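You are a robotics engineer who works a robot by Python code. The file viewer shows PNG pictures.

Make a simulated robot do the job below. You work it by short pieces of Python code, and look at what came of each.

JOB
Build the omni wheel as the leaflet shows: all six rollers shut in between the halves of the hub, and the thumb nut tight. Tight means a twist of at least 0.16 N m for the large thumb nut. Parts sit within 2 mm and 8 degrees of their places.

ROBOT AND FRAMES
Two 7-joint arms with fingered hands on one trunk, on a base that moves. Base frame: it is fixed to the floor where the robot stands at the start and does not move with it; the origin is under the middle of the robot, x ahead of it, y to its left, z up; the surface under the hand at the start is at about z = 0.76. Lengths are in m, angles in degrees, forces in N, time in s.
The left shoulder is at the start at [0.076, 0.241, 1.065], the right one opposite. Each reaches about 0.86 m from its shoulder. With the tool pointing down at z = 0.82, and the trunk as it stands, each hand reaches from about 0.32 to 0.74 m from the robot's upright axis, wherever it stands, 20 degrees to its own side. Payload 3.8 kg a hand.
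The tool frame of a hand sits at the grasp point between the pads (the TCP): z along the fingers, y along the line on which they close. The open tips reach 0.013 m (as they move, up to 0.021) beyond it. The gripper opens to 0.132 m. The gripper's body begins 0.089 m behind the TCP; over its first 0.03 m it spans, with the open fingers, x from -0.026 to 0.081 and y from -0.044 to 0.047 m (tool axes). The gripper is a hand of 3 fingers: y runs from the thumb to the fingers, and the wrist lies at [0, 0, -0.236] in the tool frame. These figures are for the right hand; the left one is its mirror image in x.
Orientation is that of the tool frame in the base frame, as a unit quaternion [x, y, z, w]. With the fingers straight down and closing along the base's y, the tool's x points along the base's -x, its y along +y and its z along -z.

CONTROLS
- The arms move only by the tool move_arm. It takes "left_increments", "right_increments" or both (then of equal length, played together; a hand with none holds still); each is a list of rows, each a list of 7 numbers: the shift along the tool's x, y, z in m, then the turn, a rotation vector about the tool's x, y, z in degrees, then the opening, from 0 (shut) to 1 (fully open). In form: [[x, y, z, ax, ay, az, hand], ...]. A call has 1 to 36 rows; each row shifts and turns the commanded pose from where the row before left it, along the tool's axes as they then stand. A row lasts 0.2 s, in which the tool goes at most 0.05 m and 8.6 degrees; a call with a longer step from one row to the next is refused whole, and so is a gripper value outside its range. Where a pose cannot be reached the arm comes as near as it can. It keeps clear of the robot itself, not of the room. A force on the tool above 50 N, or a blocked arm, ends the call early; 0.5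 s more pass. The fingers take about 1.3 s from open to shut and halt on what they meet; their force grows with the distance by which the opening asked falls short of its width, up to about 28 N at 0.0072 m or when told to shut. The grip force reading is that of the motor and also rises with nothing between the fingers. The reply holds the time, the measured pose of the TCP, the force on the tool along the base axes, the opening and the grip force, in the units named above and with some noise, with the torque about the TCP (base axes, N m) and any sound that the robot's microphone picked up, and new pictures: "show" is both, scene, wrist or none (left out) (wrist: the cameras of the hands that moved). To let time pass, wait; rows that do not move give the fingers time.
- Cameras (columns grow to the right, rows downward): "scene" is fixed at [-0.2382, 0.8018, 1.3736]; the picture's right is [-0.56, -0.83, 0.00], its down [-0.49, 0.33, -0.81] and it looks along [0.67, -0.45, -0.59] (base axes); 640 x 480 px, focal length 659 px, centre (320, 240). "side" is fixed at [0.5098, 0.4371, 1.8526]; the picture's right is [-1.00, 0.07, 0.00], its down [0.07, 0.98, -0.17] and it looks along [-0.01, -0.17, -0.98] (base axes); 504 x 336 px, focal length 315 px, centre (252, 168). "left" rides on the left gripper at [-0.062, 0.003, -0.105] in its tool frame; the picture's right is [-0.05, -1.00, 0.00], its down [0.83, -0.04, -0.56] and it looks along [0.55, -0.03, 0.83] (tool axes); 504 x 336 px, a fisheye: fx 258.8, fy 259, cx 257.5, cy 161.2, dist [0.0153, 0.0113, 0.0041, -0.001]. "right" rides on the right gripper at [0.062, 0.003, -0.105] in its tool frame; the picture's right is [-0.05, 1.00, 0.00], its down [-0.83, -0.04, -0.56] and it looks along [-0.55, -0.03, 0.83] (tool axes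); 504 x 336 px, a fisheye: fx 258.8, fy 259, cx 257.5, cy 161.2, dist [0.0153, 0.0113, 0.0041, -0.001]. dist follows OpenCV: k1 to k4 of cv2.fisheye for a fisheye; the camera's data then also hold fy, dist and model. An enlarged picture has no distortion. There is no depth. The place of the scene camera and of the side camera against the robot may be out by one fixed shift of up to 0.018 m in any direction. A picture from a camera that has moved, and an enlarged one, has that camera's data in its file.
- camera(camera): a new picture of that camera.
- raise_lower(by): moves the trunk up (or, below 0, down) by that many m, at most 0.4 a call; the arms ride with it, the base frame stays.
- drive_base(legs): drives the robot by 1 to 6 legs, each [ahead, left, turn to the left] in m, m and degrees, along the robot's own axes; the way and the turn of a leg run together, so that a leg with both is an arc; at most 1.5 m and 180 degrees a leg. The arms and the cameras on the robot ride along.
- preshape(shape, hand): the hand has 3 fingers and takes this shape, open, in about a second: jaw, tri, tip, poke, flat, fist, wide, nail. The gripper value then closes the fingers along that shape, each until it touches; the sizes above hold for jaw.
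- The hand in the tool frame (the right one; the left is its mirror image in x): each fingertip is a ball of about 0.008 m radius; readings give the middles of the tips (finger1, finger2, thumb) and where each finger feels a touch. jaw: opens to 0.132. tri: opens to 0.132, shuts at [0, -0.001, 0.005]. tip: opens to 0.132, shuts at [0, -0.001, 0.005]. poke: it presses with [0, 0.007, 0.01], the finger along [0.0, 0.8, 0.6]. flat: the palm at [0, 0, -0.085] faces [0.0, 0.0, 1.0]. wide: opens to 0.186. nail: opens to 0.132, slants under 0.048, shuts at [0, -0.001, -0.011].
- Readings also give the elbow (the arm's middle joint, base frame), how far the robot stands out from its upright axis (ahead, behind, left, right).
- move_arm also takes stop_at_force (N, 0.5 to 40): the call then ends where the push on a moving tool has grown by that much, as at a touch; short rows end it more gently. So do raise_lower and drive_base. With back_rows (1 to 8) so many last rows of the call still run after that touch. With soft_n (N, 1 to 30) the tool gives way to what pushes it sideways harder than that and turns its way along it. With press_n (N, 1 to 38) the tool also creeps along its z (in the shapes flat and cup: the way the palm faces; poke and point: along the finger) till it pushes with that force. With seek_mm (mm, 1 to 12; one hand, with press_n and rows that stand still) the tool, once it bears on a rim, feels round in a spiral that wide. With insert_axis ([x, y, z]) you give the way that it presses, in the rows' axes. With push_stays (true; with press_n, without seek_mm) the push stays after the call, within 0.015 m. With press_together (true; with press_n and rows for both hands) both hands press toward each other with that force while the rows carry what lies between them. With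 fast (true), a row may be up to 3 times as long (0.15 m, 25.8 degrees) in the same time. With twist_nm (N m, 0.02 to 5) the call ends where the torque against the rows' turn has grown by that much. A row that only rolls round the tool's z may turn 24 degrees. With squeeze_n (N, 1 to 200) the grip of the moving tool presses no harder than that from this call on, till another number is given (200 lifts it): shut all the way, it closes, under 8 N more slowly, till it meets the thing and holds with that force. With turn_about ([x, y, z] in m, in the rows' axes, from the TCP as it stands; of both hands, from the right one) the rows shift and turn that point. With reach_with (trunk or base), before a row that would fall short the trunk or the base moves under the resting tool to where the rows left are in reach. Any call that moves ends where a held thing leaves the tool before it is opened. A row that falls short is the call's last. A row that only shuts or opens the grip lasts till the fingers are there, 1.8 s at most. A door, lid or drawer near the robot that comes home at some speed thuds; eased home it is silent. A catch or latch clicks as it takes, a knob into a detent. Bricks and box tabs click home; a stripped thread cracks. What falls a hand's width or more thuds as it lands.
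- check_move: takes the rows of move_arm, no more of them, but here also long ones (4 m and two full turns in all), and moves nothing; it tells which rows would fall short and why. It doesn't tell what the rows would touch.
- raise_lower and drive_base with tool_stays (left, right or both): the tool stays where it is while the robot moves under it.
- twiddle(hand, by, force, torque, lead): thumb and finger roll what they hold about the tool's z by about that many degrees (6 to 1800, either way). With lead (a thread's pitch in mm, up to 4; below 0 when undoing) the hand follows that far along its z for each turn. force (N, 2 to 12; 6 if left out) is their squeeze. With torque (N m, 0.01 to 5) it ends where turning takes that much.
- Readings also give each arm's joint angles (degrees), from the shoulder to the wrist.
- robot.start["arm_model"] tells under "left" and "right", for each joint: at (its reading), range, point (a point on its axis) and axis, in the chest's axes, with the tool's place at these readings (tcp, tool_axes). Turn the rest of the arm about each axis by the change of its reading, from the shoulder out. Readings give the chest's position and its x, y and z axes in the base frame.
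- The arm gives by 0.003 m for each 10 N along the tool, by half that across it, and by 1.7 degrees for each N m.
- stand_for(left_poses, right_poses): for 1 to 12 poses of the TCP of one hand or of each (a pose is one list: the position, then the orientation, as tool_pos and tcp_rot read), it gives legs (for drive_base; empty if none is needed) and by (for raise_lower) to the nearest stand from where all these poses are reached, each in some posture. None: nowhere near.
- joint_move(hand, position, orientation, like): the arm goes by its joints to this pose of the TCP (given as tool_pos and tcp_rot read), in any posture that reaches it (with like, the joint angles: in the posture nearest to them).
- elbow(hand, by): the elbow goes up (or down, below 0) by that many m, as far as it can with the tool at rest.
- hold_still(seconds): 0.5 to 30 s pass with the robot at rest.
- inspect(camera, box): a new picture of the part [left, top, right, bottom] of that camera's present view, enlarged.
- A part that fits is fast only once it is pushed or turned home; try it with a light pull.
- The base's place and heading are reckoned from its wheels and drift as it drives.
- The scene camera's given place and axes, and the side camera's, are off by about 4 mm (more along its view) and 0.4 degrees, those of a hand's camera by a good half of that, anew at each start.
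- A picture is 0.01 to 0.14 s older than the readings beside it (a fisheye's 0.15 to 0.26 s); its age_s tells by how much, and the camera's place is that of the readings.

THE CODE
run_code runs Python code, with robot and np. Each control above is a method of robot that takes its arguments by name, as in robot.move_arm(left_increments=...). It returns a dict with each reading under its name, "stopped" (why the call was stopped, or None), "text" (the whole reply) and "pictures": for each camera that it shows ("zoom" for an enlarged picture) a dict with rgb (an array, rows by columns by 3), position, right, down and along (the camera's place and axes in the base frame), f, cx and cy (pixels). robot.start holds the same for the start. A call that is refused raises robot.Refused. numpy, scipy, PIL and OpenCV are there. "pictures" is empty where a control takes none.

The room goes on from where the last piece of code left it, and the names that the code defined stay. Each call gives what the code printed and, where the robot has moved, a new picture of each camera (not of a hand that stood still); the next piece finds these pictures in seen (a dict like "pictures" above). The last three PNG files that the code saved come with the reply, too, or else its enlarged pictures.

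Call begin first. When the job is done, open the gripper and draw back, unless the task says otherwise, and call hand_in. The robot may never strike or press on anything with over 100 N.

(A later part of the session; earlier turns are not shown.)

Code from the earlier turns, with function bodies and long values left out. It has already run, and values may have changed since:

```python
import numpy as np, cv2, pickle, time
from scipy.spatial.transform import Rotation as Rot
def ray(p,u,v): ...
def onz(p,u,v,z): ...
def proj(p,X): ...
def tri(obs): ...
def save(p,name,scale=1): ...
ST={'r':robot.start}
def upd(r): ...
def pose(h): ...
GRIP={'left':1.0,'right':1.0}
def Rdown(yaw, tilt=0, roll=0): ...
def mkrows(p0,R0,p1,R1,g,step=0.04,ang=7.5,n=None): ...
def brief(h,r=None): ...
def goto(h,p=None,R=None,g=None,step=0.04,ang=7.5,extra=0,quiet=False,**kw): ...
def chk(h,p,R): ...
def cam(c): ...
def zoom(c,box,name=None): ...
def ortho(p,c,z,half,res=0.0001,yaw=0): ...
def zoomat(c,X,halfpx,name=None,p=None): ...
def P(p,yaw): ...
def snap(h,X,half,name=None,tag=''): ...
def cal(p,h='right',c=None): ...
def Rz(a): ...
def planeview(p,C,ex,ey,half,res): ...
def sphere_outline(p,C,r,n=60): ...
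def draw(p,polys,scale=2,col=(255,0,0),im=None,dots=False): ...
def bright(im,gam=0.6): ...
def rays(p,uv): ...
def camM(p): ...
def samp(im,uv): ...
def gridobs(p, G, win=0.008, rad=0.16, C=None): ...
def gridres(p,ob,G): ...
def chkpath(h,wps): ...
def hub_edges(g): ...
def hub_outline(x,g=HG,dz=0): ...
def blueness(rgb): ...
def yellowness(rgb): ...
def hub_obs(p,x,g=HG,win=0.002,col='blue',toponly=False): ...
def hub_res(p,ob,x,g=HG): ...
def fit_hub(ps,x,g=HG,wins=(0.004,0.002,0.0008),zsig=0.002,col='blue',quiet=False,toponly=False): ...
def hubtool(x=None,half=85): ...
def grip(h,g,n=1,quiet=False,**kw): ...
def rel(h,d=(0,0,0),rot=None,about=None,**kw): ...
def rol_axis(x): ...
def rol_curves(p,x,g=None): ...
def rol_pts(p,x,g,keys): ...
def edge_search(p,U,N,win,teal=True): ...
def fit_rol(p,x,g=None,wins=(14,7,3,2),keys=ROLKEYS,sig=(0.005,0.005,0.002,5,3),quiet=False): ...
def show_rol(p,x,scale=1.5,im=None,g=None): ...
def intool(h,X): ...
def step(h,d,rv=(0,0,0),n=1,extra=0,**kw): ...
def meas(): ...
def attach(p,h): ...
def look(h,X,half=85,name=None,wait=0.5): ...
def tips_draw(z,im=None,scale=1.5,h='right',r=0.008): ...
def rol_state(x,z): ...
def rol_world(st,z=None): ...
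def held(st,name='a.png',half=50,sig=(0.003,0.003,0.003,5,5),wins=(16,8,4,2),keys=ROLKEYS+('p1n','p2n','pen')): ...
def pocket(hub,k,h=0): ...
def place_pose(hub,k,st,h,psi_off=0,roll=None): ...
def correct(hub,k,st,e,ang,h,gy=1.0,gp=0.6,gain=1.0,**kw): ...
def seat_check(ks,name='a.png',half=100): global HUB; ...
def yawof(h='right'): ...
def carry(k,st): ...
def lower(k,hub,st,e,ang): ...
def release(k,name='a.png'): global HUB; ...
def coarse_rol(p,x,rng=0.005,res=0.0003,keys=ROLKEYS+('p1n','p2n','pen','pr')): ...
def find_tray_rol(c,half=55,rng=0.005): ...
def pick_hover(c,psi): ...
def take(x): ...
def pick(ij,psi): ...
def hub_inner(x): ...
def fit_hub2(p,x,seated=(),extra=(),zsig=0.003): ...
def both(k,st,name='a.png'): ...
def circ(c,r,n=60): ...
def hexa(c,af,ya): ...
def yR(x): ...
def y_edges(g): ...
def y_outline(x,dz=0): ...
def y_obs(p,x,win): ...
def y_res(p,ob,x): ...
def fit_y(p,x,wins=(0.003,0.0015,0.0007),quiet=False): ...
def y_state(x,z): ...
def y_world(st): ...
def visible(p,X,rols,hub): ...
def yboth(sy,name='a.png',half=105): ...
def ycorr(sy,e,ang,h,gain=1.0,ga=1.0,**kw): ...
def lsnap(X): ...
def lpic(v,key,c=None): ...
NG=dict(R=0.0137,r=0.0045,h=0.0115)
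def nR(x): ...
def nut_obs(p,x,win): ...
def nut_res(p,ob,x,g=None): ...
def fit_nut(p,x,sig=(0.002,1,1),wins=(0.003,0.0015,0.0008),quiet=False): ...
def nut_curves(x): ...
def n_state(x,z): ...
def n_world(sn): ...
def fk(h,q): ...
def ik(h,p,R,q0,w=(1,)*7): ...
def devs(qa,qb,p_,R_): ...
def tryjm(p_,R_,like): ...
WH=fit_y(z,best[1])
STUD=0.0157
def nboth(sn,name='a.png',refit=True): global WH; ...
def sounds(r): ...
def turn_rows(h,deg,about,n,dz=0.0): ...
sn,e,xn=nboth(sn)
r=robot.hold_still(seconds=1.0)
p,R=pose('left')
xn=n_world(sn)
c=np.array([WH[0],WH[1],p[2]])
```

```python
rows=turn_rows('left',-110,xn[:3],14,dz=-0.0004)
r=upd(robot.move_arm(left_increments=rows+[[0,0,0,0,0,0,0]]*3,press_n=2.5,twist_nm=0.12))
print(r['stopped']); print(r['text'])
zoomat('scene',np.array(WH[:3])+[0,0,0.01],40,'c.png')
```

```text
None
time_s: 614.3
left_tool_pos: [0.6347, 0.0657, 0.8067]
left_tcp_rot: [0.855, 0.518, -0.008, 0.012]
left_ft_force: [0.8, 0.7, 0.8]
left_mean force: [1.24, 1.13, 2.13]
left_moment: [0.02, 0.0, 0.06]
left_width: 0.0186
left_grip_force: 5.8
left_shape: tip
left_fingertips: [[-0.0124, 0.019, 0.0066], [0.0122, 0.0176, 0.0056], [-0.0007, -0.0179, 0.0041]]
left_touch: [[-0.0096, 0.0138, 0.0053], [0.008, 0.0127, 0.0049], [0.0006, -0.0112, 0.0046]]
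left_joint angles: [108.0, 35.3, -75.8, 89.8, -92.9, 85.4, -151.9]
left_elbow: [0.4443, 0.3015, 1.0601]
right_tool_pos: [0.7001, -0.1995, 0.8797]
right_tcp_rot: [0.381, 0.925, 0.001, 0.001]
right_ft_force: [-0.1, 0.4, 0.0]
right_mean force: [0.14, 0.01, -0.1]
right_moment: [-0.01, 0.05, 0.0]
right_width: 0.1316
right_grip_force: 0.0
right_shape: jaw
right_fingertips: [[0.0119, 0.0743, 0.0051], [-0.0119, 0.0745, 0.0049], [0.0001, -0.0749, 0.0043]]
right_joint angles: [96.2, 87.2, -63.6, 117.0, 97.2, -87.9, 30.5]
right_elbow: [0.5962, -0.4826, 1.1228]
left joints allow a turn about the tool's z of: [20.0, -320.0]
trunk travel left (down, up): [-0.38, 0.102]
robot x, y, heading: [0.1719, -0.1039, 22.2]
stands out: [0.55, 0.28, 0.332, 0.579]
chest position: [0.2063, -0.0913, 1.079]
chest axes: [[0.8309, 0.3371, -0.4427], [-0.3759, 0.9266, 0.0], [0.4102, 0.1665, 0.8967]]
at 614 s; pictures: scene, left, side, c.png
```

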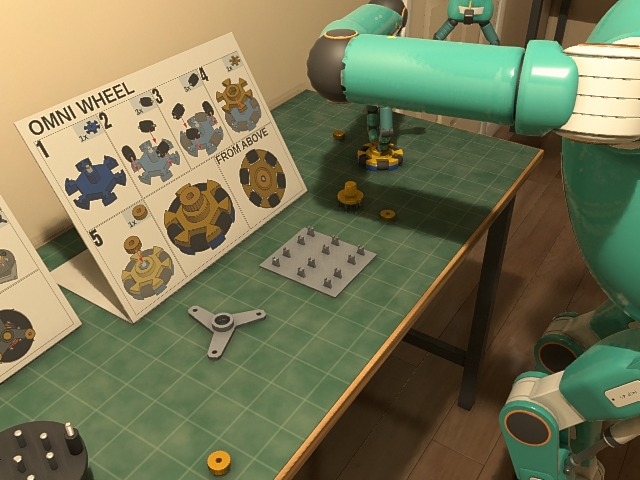

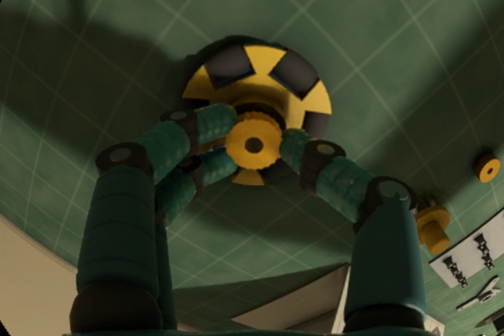

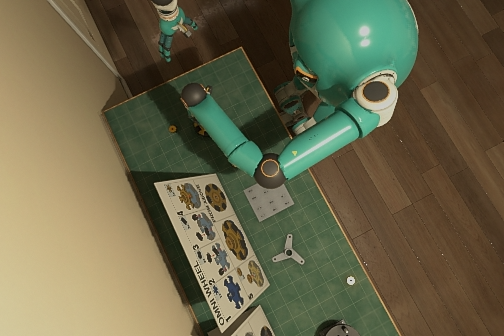

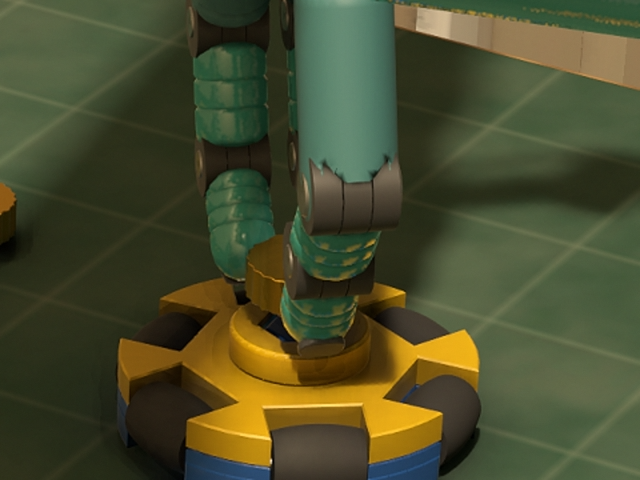

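```python
pic=look('left',xn[:3],70,'a.png')
zoomat('scene',np.array(WH[:3])+[0,0,0.012],24,'c.png')
r=upd(robot.hold_still(seconds=2)); print(r['text'].split('right_tool')[0])
```

```text
time_s: 616.8
left_tool_pos: [0.6347, 0.0657, 0.8069]
left_tcp_rot: [0.855, 0.518, -0.007, 0.011]
left_ft_force: [1.1, 0.7, 0.9]
left_mean force: [0.96, 0.55, 1.18]
left_moment: [0.0, -0.01, 0.05]
left_width: 0.0184
left_grip_force: 5.4
left_shape: tip
left_fingertips: [[-0.0124, 0.019, 0.0066], [0.0122, 0.0176, 0.0056], [-0.0007, -0.0179, 0.0041]]
left_touch: [[-0.0093, 0.0127, 0.0045], [0.0078, 0.0129, 0.0051], [0.0002, -0.0111, 0.0043]]
left_joint angles: [108.0, 35.3, -75.8, 89.7, -92.9, 85.4, -151.8]
left_elbow: [0.4443, 0.3015, 1.0601]
at 617 s; pictures: scene, side, a.png, c.png
```

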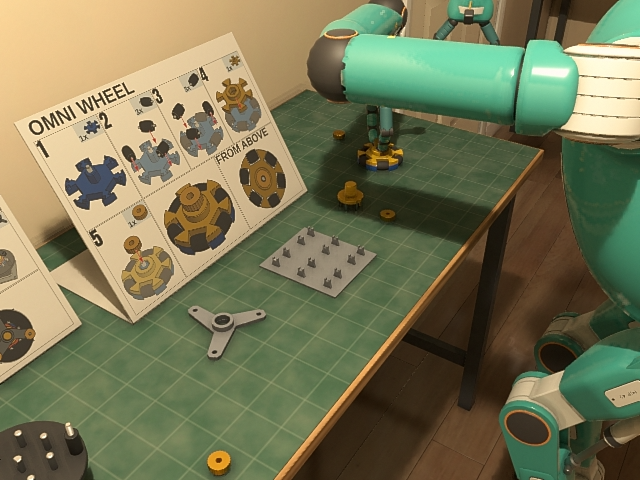

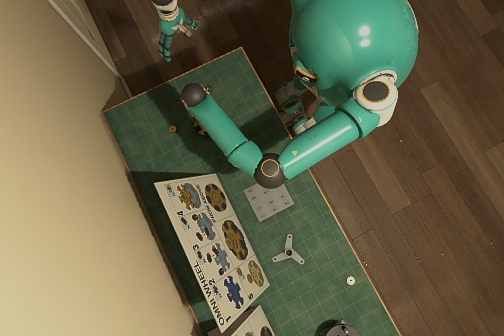

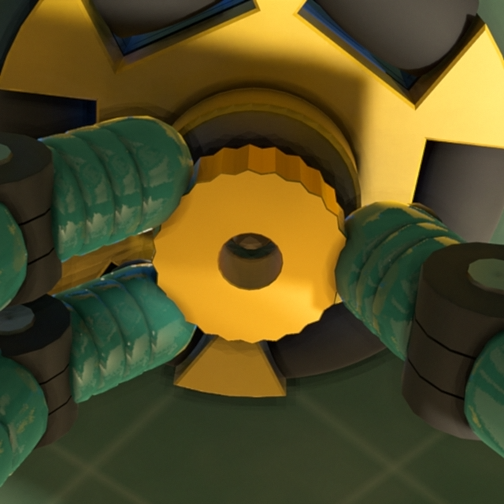

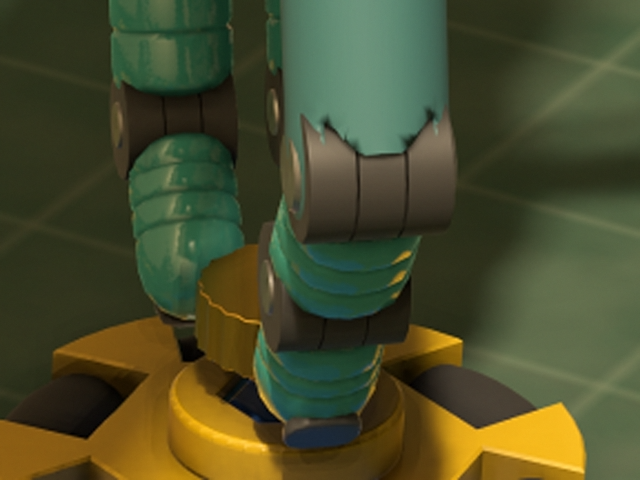

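```python
grip('left',0.33,3)
zoomat('scene',np.array(WH[:3])+[0,0,0.012],24,'b.png')
rel('left',(0,0,0.02))
p,R=pose('left')
goto('left',np.array([WH[0],WH[1],p[2]]),Rdown(0))
zoomat('scene',np.array(WH[:3])+[0,0,0.012],24,'c.png')
pic=look('left',xn[:3],70,'a.png')
```

```text
left pos [0.6346 0.0656 0.8065] yaw -117.6 z [-0.0006 -0.0261 -0.9997] F [0.7, 0.1, -0.5] M [-0.01, -0.02, -0.01] w 0.0425 gf 0.1 stop None
  tips [[-0.0121, 0.0304, 0.0064], [0.0122, 0.0303, 0.0054], [-0.0004, -0.0314, 0.0037]] {}
left pos [0.6343 0.0645 0.8259] yaw -117.6 z [-0.0006 -0.0261 -0.9997] F [0.0, -0.8, 0.0] M [0.02, 0.02, -0.06] w 0.0426 gf 0.0 stop None
left pos [0.6386 0.0643 0.8238] yaw 0.5 z [-0.     0.002 -1.   ] F [-0.1, 0.2, 0.0] M [-0.02, -0.01, -0.01] w 0.0426 gf 0.0 stop None
at 623 s; pictures: scene, left, side, b.png, c.png, a.png
```

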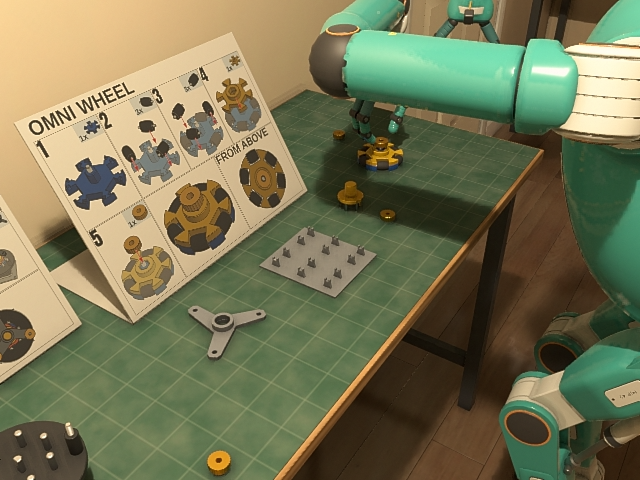

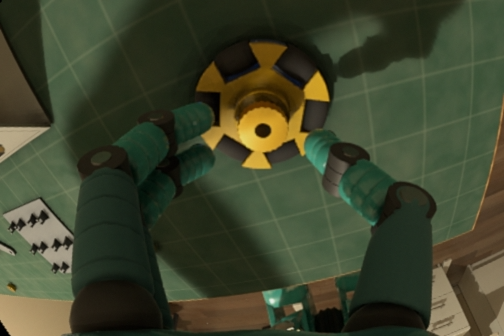

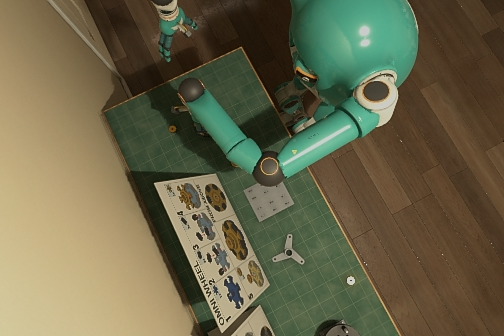

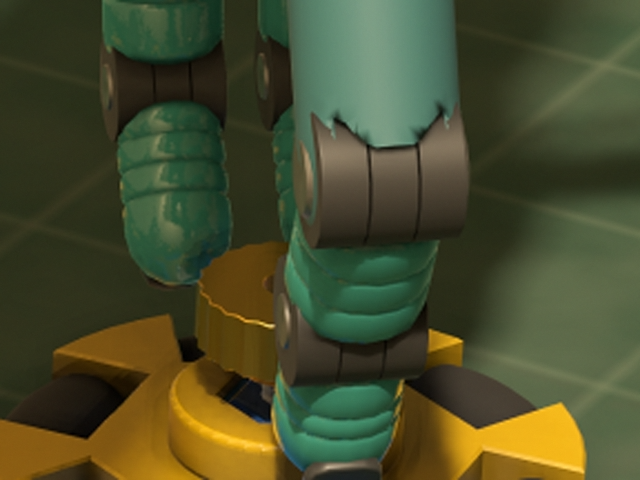

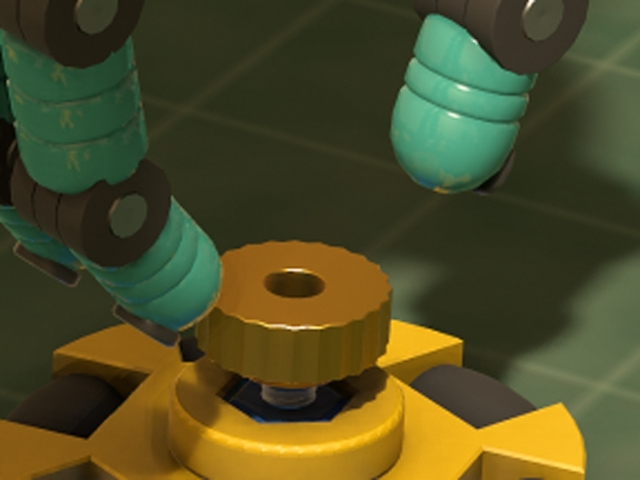

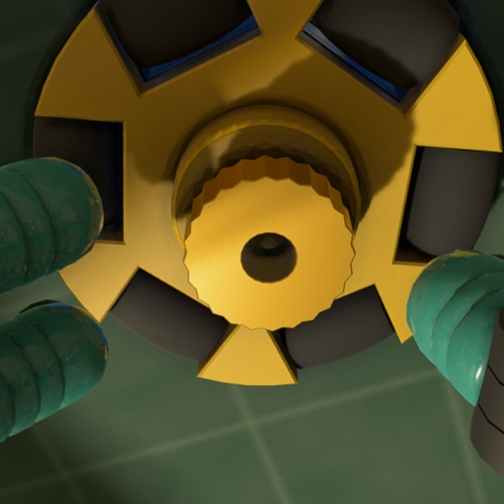

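```python
print(NG,STUD)
def meas(xn0,name='a.png'):
    upd(robot.hold_still(seconds=0.5))
    z=look('left',WH[:3],95,wait=0); w=fit_y(z,np.r_[WH[:4],0,0],quiet=True)
    zn=look('left',xn0[:3],50,wait=0); xn=fit_nut(zn,xn0,sig=(0.003,0.3,0.3),wins=(0.003,0.0015,0.0008),quiet=True)
    im=draw(dict(zn,rgb=bright(zn['rgb'],0.7)),nut_curves(xn),1.5,dots=True)
    save(np.hstack([cv2.resize(draw(dict(z,rgb=bright(z['rgb'],0.7)),[y_outline(w)],1.5),(756,756)),im]),name)
    print('wheel',w,'nut',xn,'nut-wheel mm',np.round((xn[:3]-w[:3])*1000,1))
    return w,xn
w,xn2=meas(np.array([WH[0],WH[1],0.806,0,0]))
```

```text
{'R': np.float64(0.013637422438637404), 'r': np.float64(0.004591321897058953), 'h': 0.0112} 0.0157
wheel [ 0.6379  0.0624  0.7814 28.7732 -0.4754  3.2303] nut [0.6366 0.0618 0.8028 0.0652 0.1443] nut-wheel mm [-1.3 -0.5 21.4]
at 624 s; pictures: scene, side, a.png
```

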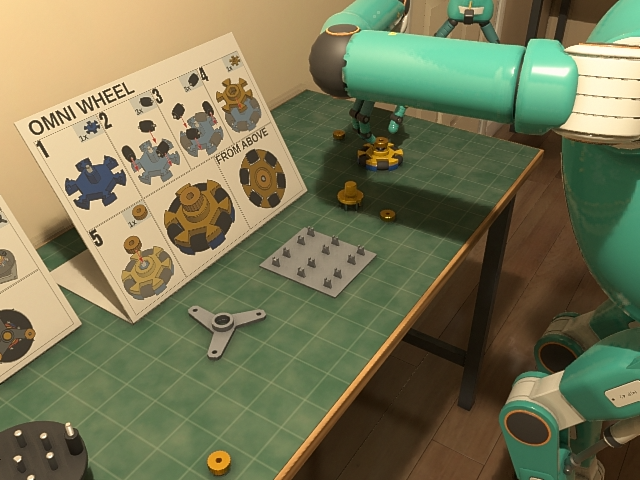

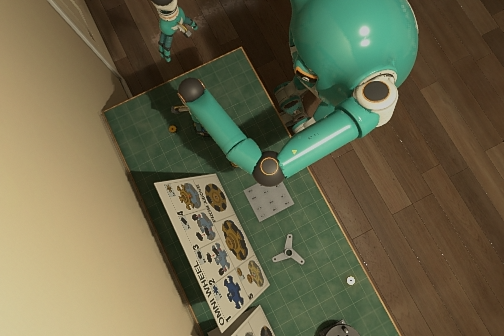

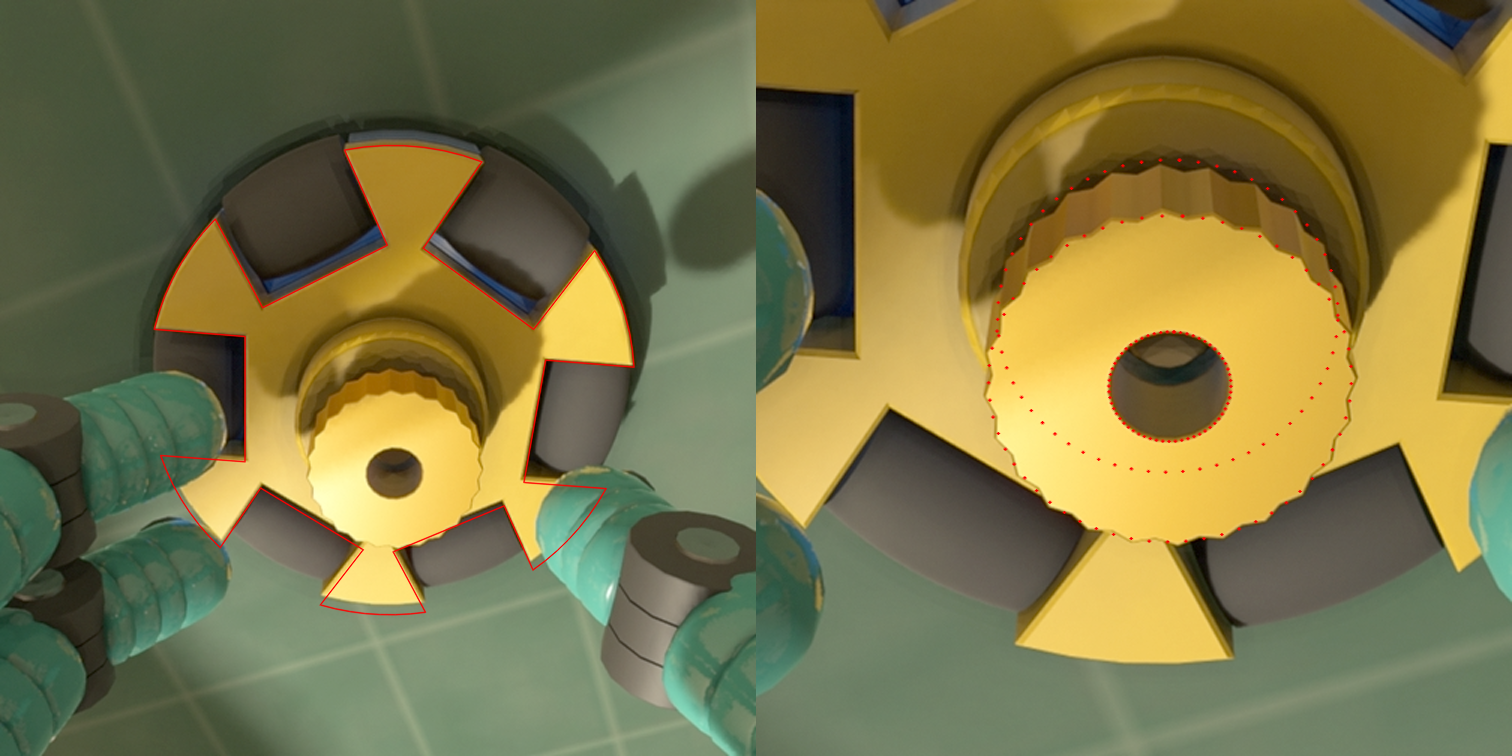

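```python
NC=np.array([0.6374,0.0626])
R0=Rdown(0)
tgt=np.r_[NC,0.8065]-R0.apply([0,0.002,0])
goto('left',tgt+[0,0,0.008],R0)
goto('left',tgt,R0,step=0.004)
upd(robot.hold_still(seconds=0.5))
zn=look('left',np.r_[NC,0.804],50,wait=0); xn=fit_nut(zn,np.r_[NC,0.804,0,0],sig=(0.003,0.3,0.3),wins=(0.003,0.0015,0.0008),quiet=True)
print(xn,np.round(n_state(xn,zn)[0]*1000,1))
save(draw(dict(zn,rgb=bright(zn['rgb'],0.7)),nut_curves(xn),1.5,dots=True),'a.png')
zoomat('scene',np.array(WH[:3])+[0,0,0.012],24,'c.png')
```

```text
left pos [0.6377 0.0626 0.8159] yaw 0.1 z [ 0.006 -0.002 -1.   ] F [0.0, -0.4, 0.2] M [0.01, 0.0, 0.04] w 0.0426 gf 0.0 stop None
left pos [0.6379 0.0599 0.8061] yaw -0.3 z [-0.004  0.    -1.   ] F [0.6, -1.0, -0.7] M [-0.05, 0.01, -0.01] w 0.0426 gf 0.0 stop None
[ 0.6372  0.0632  0.8045 -0.2445  0.2545] [0.8 3.5 1.5]
at 626 s; pictures: scene, left, side, a.png, c.png
```

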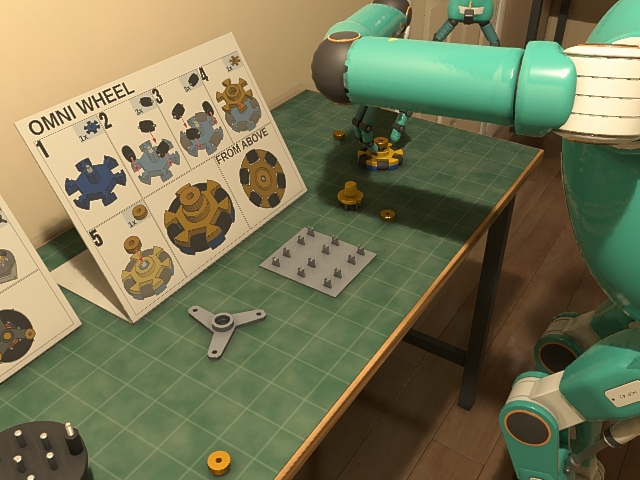

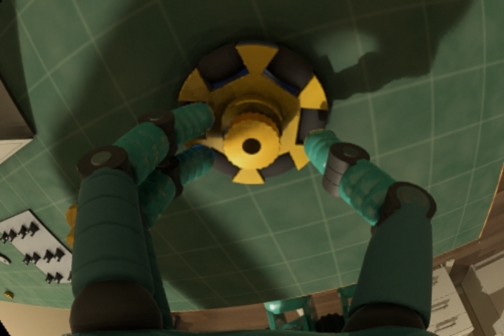

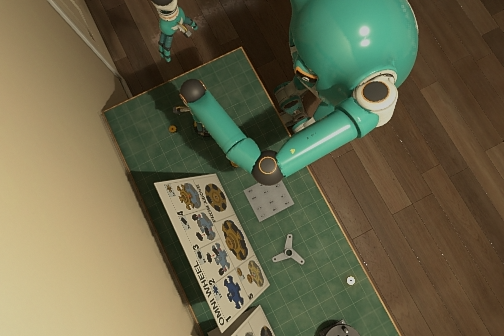

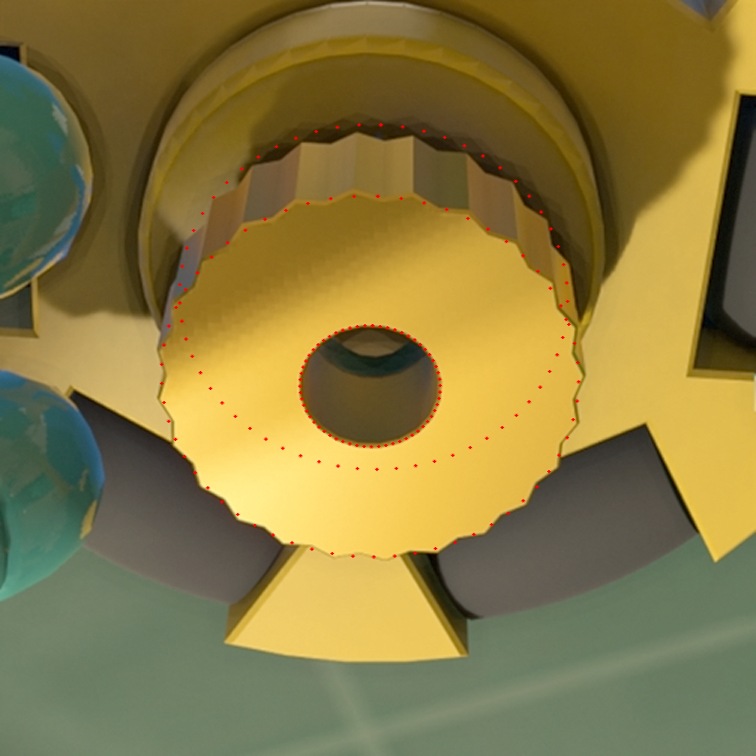

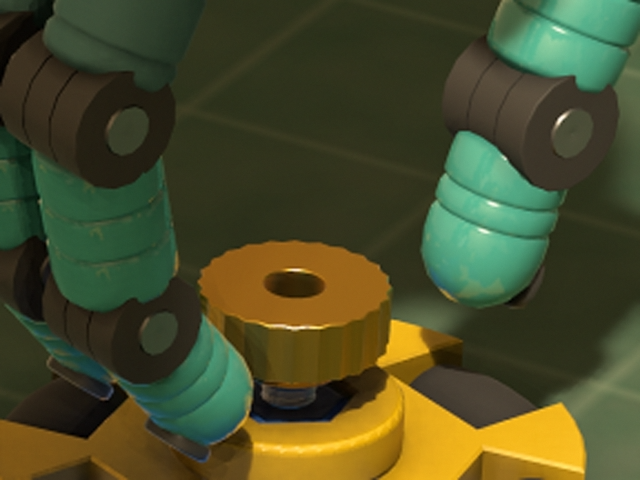

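```python
step('left',[0.0005,0.0017,0],extra=1)
brief('left')
r=upd(robot.twiddle(hand='left',by=360,force=5,torque=0.1,lead=1.25))
print(r['stopped']); print(r['text'].split('right_tool')[0]); print(sounds(r))
zoomat('scene',np.array(WH[:3])+[0,0,0.012],24,'c.png')
pic=look('left',np.r_[NC,0.80],70,'a.png')
```

```text
left pos [0.6376 0.0611 0.8069] yaw -0.3 z [-0.004  0.    -1.   ] F [0.4, -0.7, -0.3] M [-0.02, 0.02, 0.03] w 0.0426 gf 0.1 stop None
None
time_s: 653.8
left_tool_pos: [0.6382, 0.0607, 0.8049]
left_tcp_rot: [0.003, 1.0, -0.002, -0.003]
left_ft_force: [0.9, -0.1, 0.1]
left_mean force: [-0.09, 0.06, 0.31]
left_moment: [-0.02, 0.02, -0.01]
left_width: 0.0273
left_grip_force: 0.1
left_shape: tip
left_fingertips: [[-0.0115, 0.0217, 0.0047], [0.0124, 0.0217, 0.0046], [0.0001, -0.0232, 0.0035]]
left_joint angles: [106.2, 32.7, -72.7, 88.1, -95.9, 89.4, -34.5]
left_elbow: [0.4477, 0.2908, 1.0479]

['fingers rolled: 360.0', 'strokes: 4']
at 654 s; pictures: scene, left, side, c.png, a.png
```

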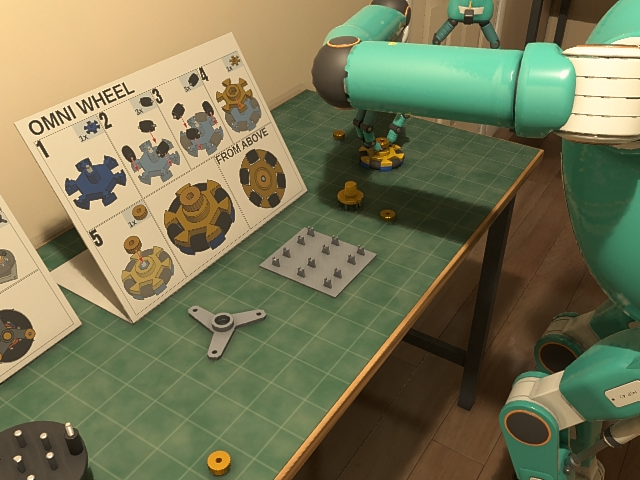

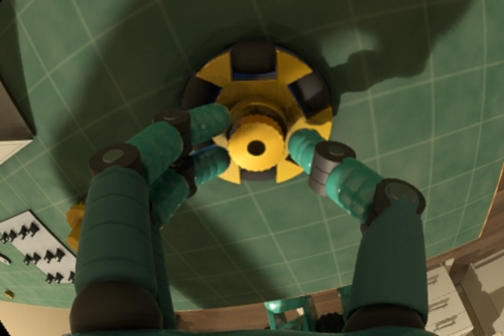

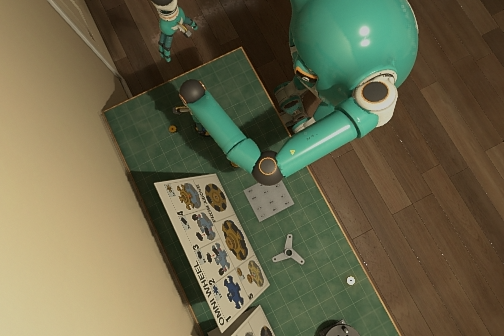

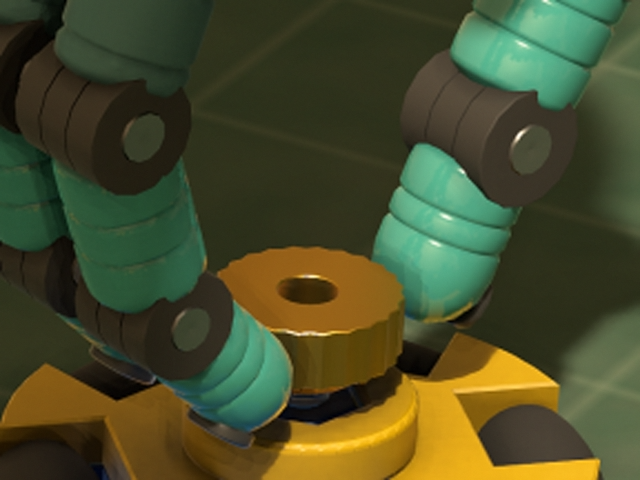

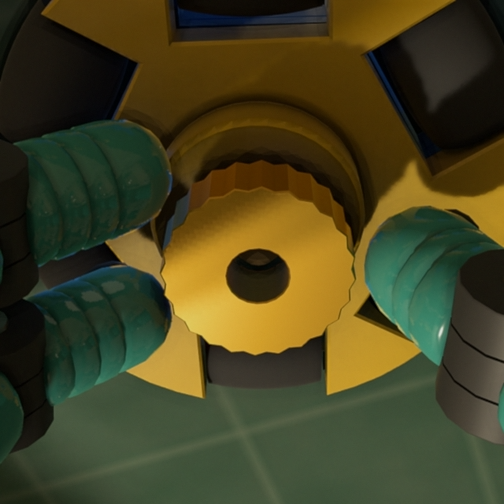

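```python
def fitn(x0,name=None):
    upd(robot.hold_still(seconds=0.5))
    zn=look('left',x0[:3],55,wait=0); xn=fit_nut(zn,np.r_[x0[:3],0,0],sig=(0.003,0.3,0.3),wins=(0.003,0.0015,0.0008),quiet=True)
    t=n_state(xn,zn)[0]
    if name: save(draw(dict(zn,rgb=bright(zn['rgb'],0.7)),nut_curves(xn),1.5,dots=True),name)
    print('nut',xn,'in tool',np.round(t*1000,1))
    return xn,t
def yaw_of(h):
    R=pose(h)[1]; y=R.apply([0,1,0]); return np.degrees(np.arctan2(y[1],y[0]))-90
grip('left',0.33,2,quiet=True)
xn,t=fitn(np.r_[0.6372,0.0612,0.8035])
rows=turn_rows('left',165,xn[:3],21)
r=upd(robot.move_arm(left_increments=rows,stop_at_force=8)); print(r['stopped']); brief('left'); print(r['left_joint angles'])
xn,t=fitn(xn,'a.png')
zoomat('scene',np.array(WH[:3])+[0,0,0.012],30,'c.png')
```

```text
nut [ 0.6359  0.0618  0.8024 -0.2494  0.3904] in tool [2.3 1.1 2.5]
None
left pos [0.635  0.0634 0.805 ] yaw 164.8 z [ 0.0104  0.0026 -0.9999] F [0.1, 0.2, 0.3] M [0.01, -0.03, -0.01] w 0.0429 gf 0.1 stop None
[100.6, 31.7, -65.0, 90.2, -102.2, 95.2, 130.8]
nut [ 0.6381  0.0618  0.8031 -0.0052  0.0556] in tool [3.4 0.8 1.7]
at 661 s; pictures: scene, left, side, a.png, c.png
```

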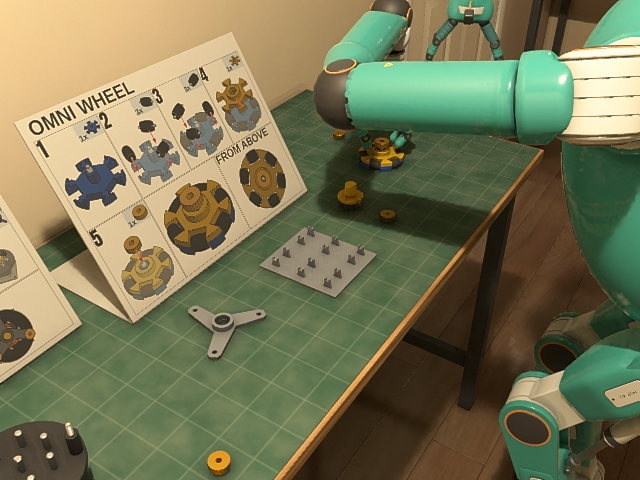

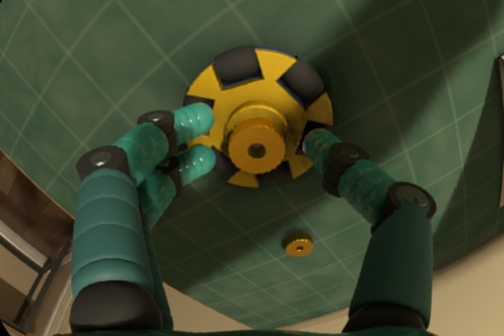

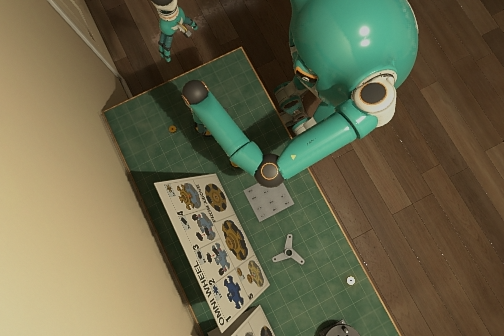

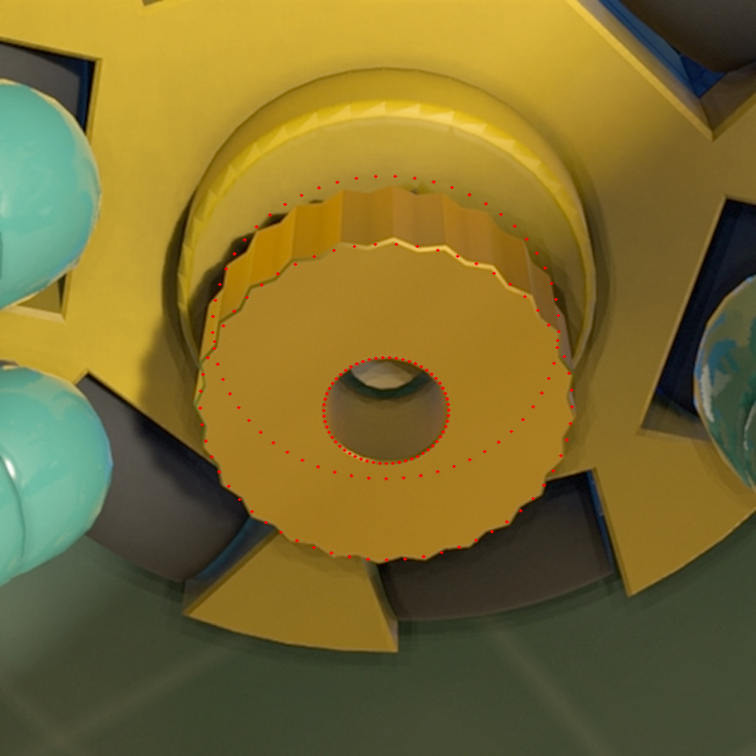

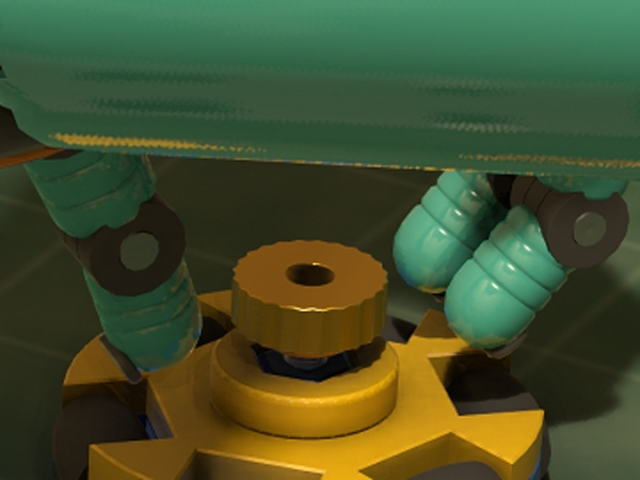

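```python
TG=np.array([0.0005,0.0022,0.0022]); AX=np.array([-0.0004,0.0022,0.002])
def centre(xn):
    for k in range(3):
        xn,t=fitn(xn); e=t-TG
        assert np.abs(e).max()<0.008
        if np.abs(e).max()<0.0009: break
        p,R=pose('left'); Rn=Rdown(yaw_of('left'))
        rv=np.degrees((R.inv()*Rn).as_rotvec()) if k==0 else np.zeros(3)
        step('left',e,rv,extra=1)
    return xn
def stroke(deg,press=7,tw=0.13,sq=12,n=None):
    r=upd(robot.move_arm(left_increments=[[0,0,0,0,0,0,0.0]],squeeze_n=sq)); GRIP['left']=0.0
    r=upd(robot.hold_still(seconds=0.5)); brief('left')
    p,R=pose('left'); c=p+R.apply(AX); y0=yaw_of('left')
    n=n or int(np.ceil(abs(deg)/8.4))
    rows=turn_rows('left',-deg,c,n,dz=-0.00125*deg/360)
    r=upd(robot.move_arm(left_increments=[[0,0,0,0,0,0,0.0]]*3,press_n=press))
    r=upd(robot.move_arm(left_increments=rows,press_n=press,twist_nm=tw))
    print('stopped',r['stopped'],sounds(r),'turned',round((y0-yaw_of('left'))%360,1)); brief('left')
    r=upd(robot.hold_still(seconds=0.5)); print('mean F',r['left_mean force'],'M',r['left_moment'])
    return r
xn=centre(xn)
r=stroke(285)
zoomat('scene',np.array(WH[:3])+[0,0,0.012],30,'c.png')
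```

```text
nut [ 0.6381  0.0617  0.8031 -0.0081  0.0267] in tool [3.4 0.7 1.9]
nut [ 0.6375  0.0615  0.8039 -0.0627  0.1206] in tool [0.9 2.1 2.1]
left pos [0.6372 0.0639 0.8056] yaw 164.7 z [-0.004   0.0005 -1.    ] F [-0.7, 0.3, -0.1] M [-0.01, -0.01, 0.01] w 0.0195 gf 11.5 stop None
stopped None [] turned 285.0
left pos [0.6347 0.0612 0.8022] yaw -120.3 z [ 0.003  -0.0052 -1.    ] F [-2.4, -0.4, 6.4] M [-0.04, 0.01, 0.01] w 0.0204 gf 12.7 stop None
mean F [-1.81, 0.62, 7.19] M [-0.02, -0.01, -0.01]
at 673 s; pictures: scene, left, side, c.png
```

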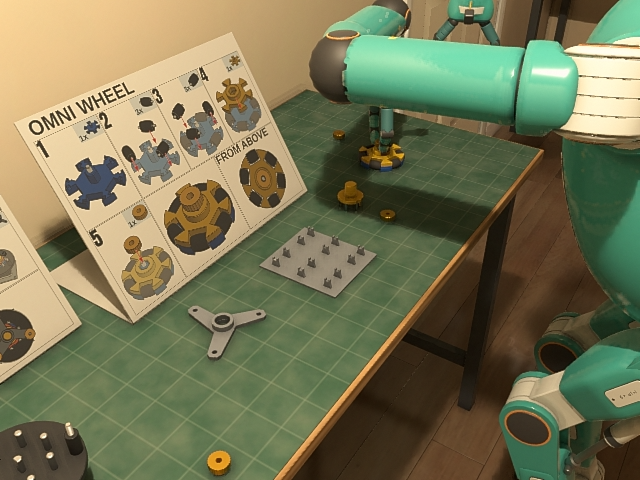

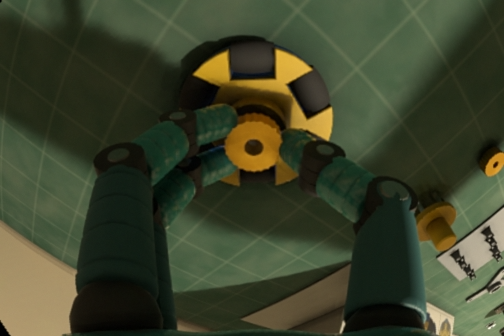

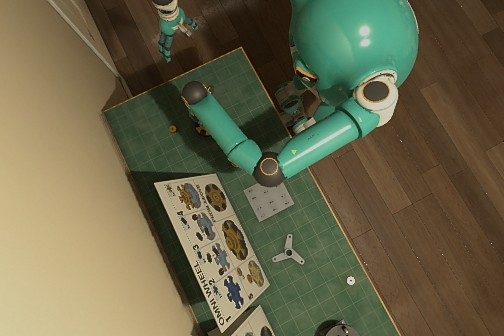

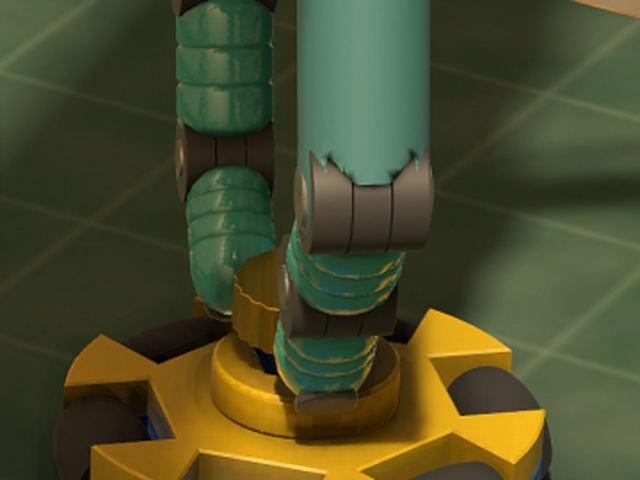

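```python
def release_back(to=165):
    global xn
    F=ST['r'].get('left_mean force',ST['r']['left_ft_force'])[2]
    step('left',[0,0,-max(0,F-1)*0.00028],extra=1)
    grip('left',0.33,2,quiet=True)
    step('left',[0,0,-0.002],extra=1)
    p,R=pose('left'); c=p+R.apply(AX)
    y=(yaw_of('left')+140)%360-140
    d=to-y; n=int(np.ceil(abs(d)/8.4))
    r=upd(robot.move_arm(left_increments=turn_rows('left',d,c,n),stop_at_force=8)); print('back',r['stopped'],r['left_joint angles'])
release_back()
xn,t=fitn(xn-[0,0,0.001,0,0],'a.png')
zoomat('scene',np.array(WH[:3])+[0,0,0.012],30,'c.png')
```

```text
back None [100.1, 30.8, -64.4, 88.2, -102.3, 95.9, 129.6]
nut [ 0.6357  0.0618  0.8024 -0.1824  0.0286] in tool [ 0.9  2.6 -0.6]
at 683 s; pictures: scene, left, side, a.png, c.png
```

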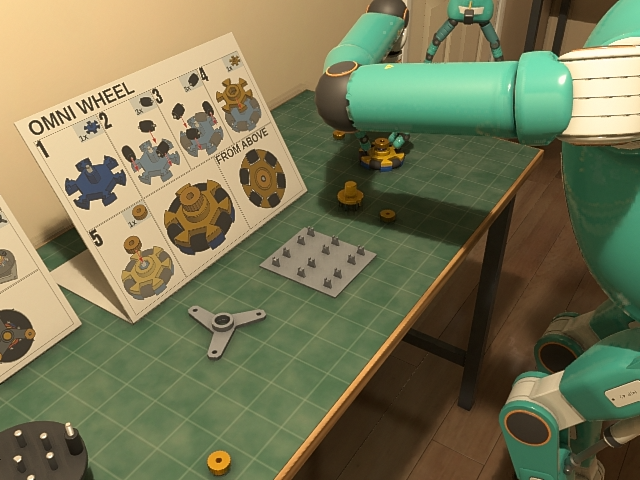

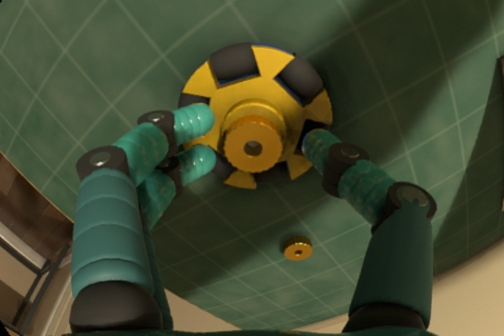

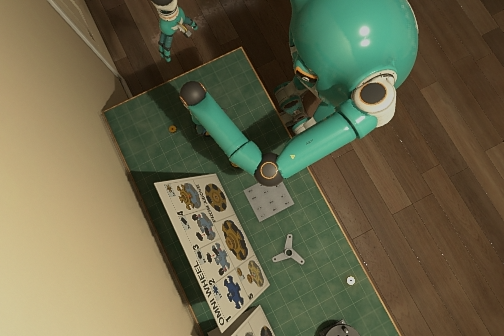

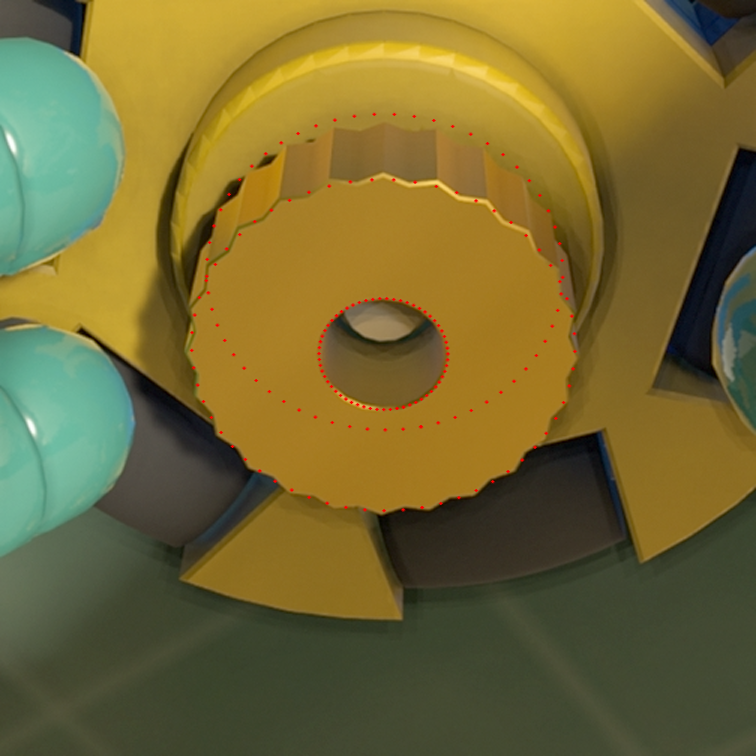

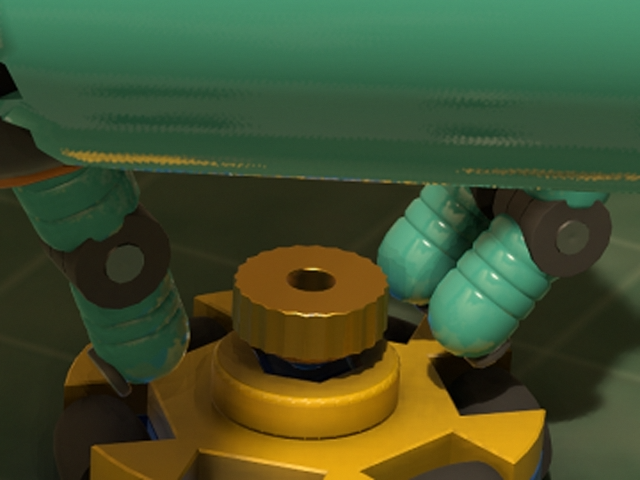

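```python
ims=[]
for k in range(2):
    xn=centre(xn)
    r=stroke(285)
    stp=r['stopped']
    release_back()
    xn,t=fitn(xn-[0,0,0.001,0,0],'a.png')
    z=zoomat('scene',np.array(WH[:3])+[0,0,0.012],30,'c%d.png'%k)
```

```text
nut [ 0.6357  0.0617  0.8024 -0.1555  0.0939] in tool [ 0.9  2.6 -0.5]
nut [ 0.6377  0.0636  0.8024 -0.1587  0.1125] in tool [0.9 2.1 2.3]
left pos [0.6374 0.066  0.8044] yaw 165.1 z [ 0.0045  0.0034 -1.    ] F [1.1, 0.6, -0.5] M [0.01, 0.0, -0.01] w 0.0203 gf 9.7 stop None
stopped None [] turned 285.1
left pos [0.6353 0.0627 0.8018] yaw -120.0 z [-0.0055  0.0015 -1.    ] F [-0.9, 0.2, 6.4] M [0.04, -0.06, 0.04] w 0.0202 gf 12.2 stop None
mean F [-1.57, 0.25, 6.3] M [-0.02, -0.06, 0.04]
back None [99.2, 30.8, -63.4, 89.3, -103.8, 96.5, 130.0]
nut [ 0.6368  0.0612  0.801  -0.1302 -0.0069] in tool [1.9 1.9 0.4]
nut [ 0.6368  0.0612  0.8011 -0.192   0.0294] in tool [1.8 2.  0.4]
nut [ 0.6358  0.0615  0.8012 -0.252   0.0317] in tool [0.5 2.4 1.4]
left pos [0.636  0.0639 0.8027] yaw 164.8 z [-0.0062 -0.0012 -1.    ] F [-0.3, 0.9, 0.0] M [0.01, -0.02, 0.03] w 0.0192 gf 8.7 stop None
stopped None [] turned 284.8
left pos [0.6334 0.0634 0.8011] yaw -120.0 z [ 0.0077 -0.0094 -0.9999] F [-1.3, 1.3, 7.6] M [0.02, -0.11, 0.05] w 0.0195 gf 12.4 stop None
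mean F [-0.91, 0.72, 6.63] M [-0.03, -0.11, 0.07]
back None [99.4, 30.6, -63.7, 88.2, -103.0, 96.4, 129.1]
nut [ 0.6375  0.0619  0.8009 -0.1943 -0.0247] in tool [1.2 3.  0.1]
at 729 s; pictures: scene, side, c0.png, a.png, c1.png
```

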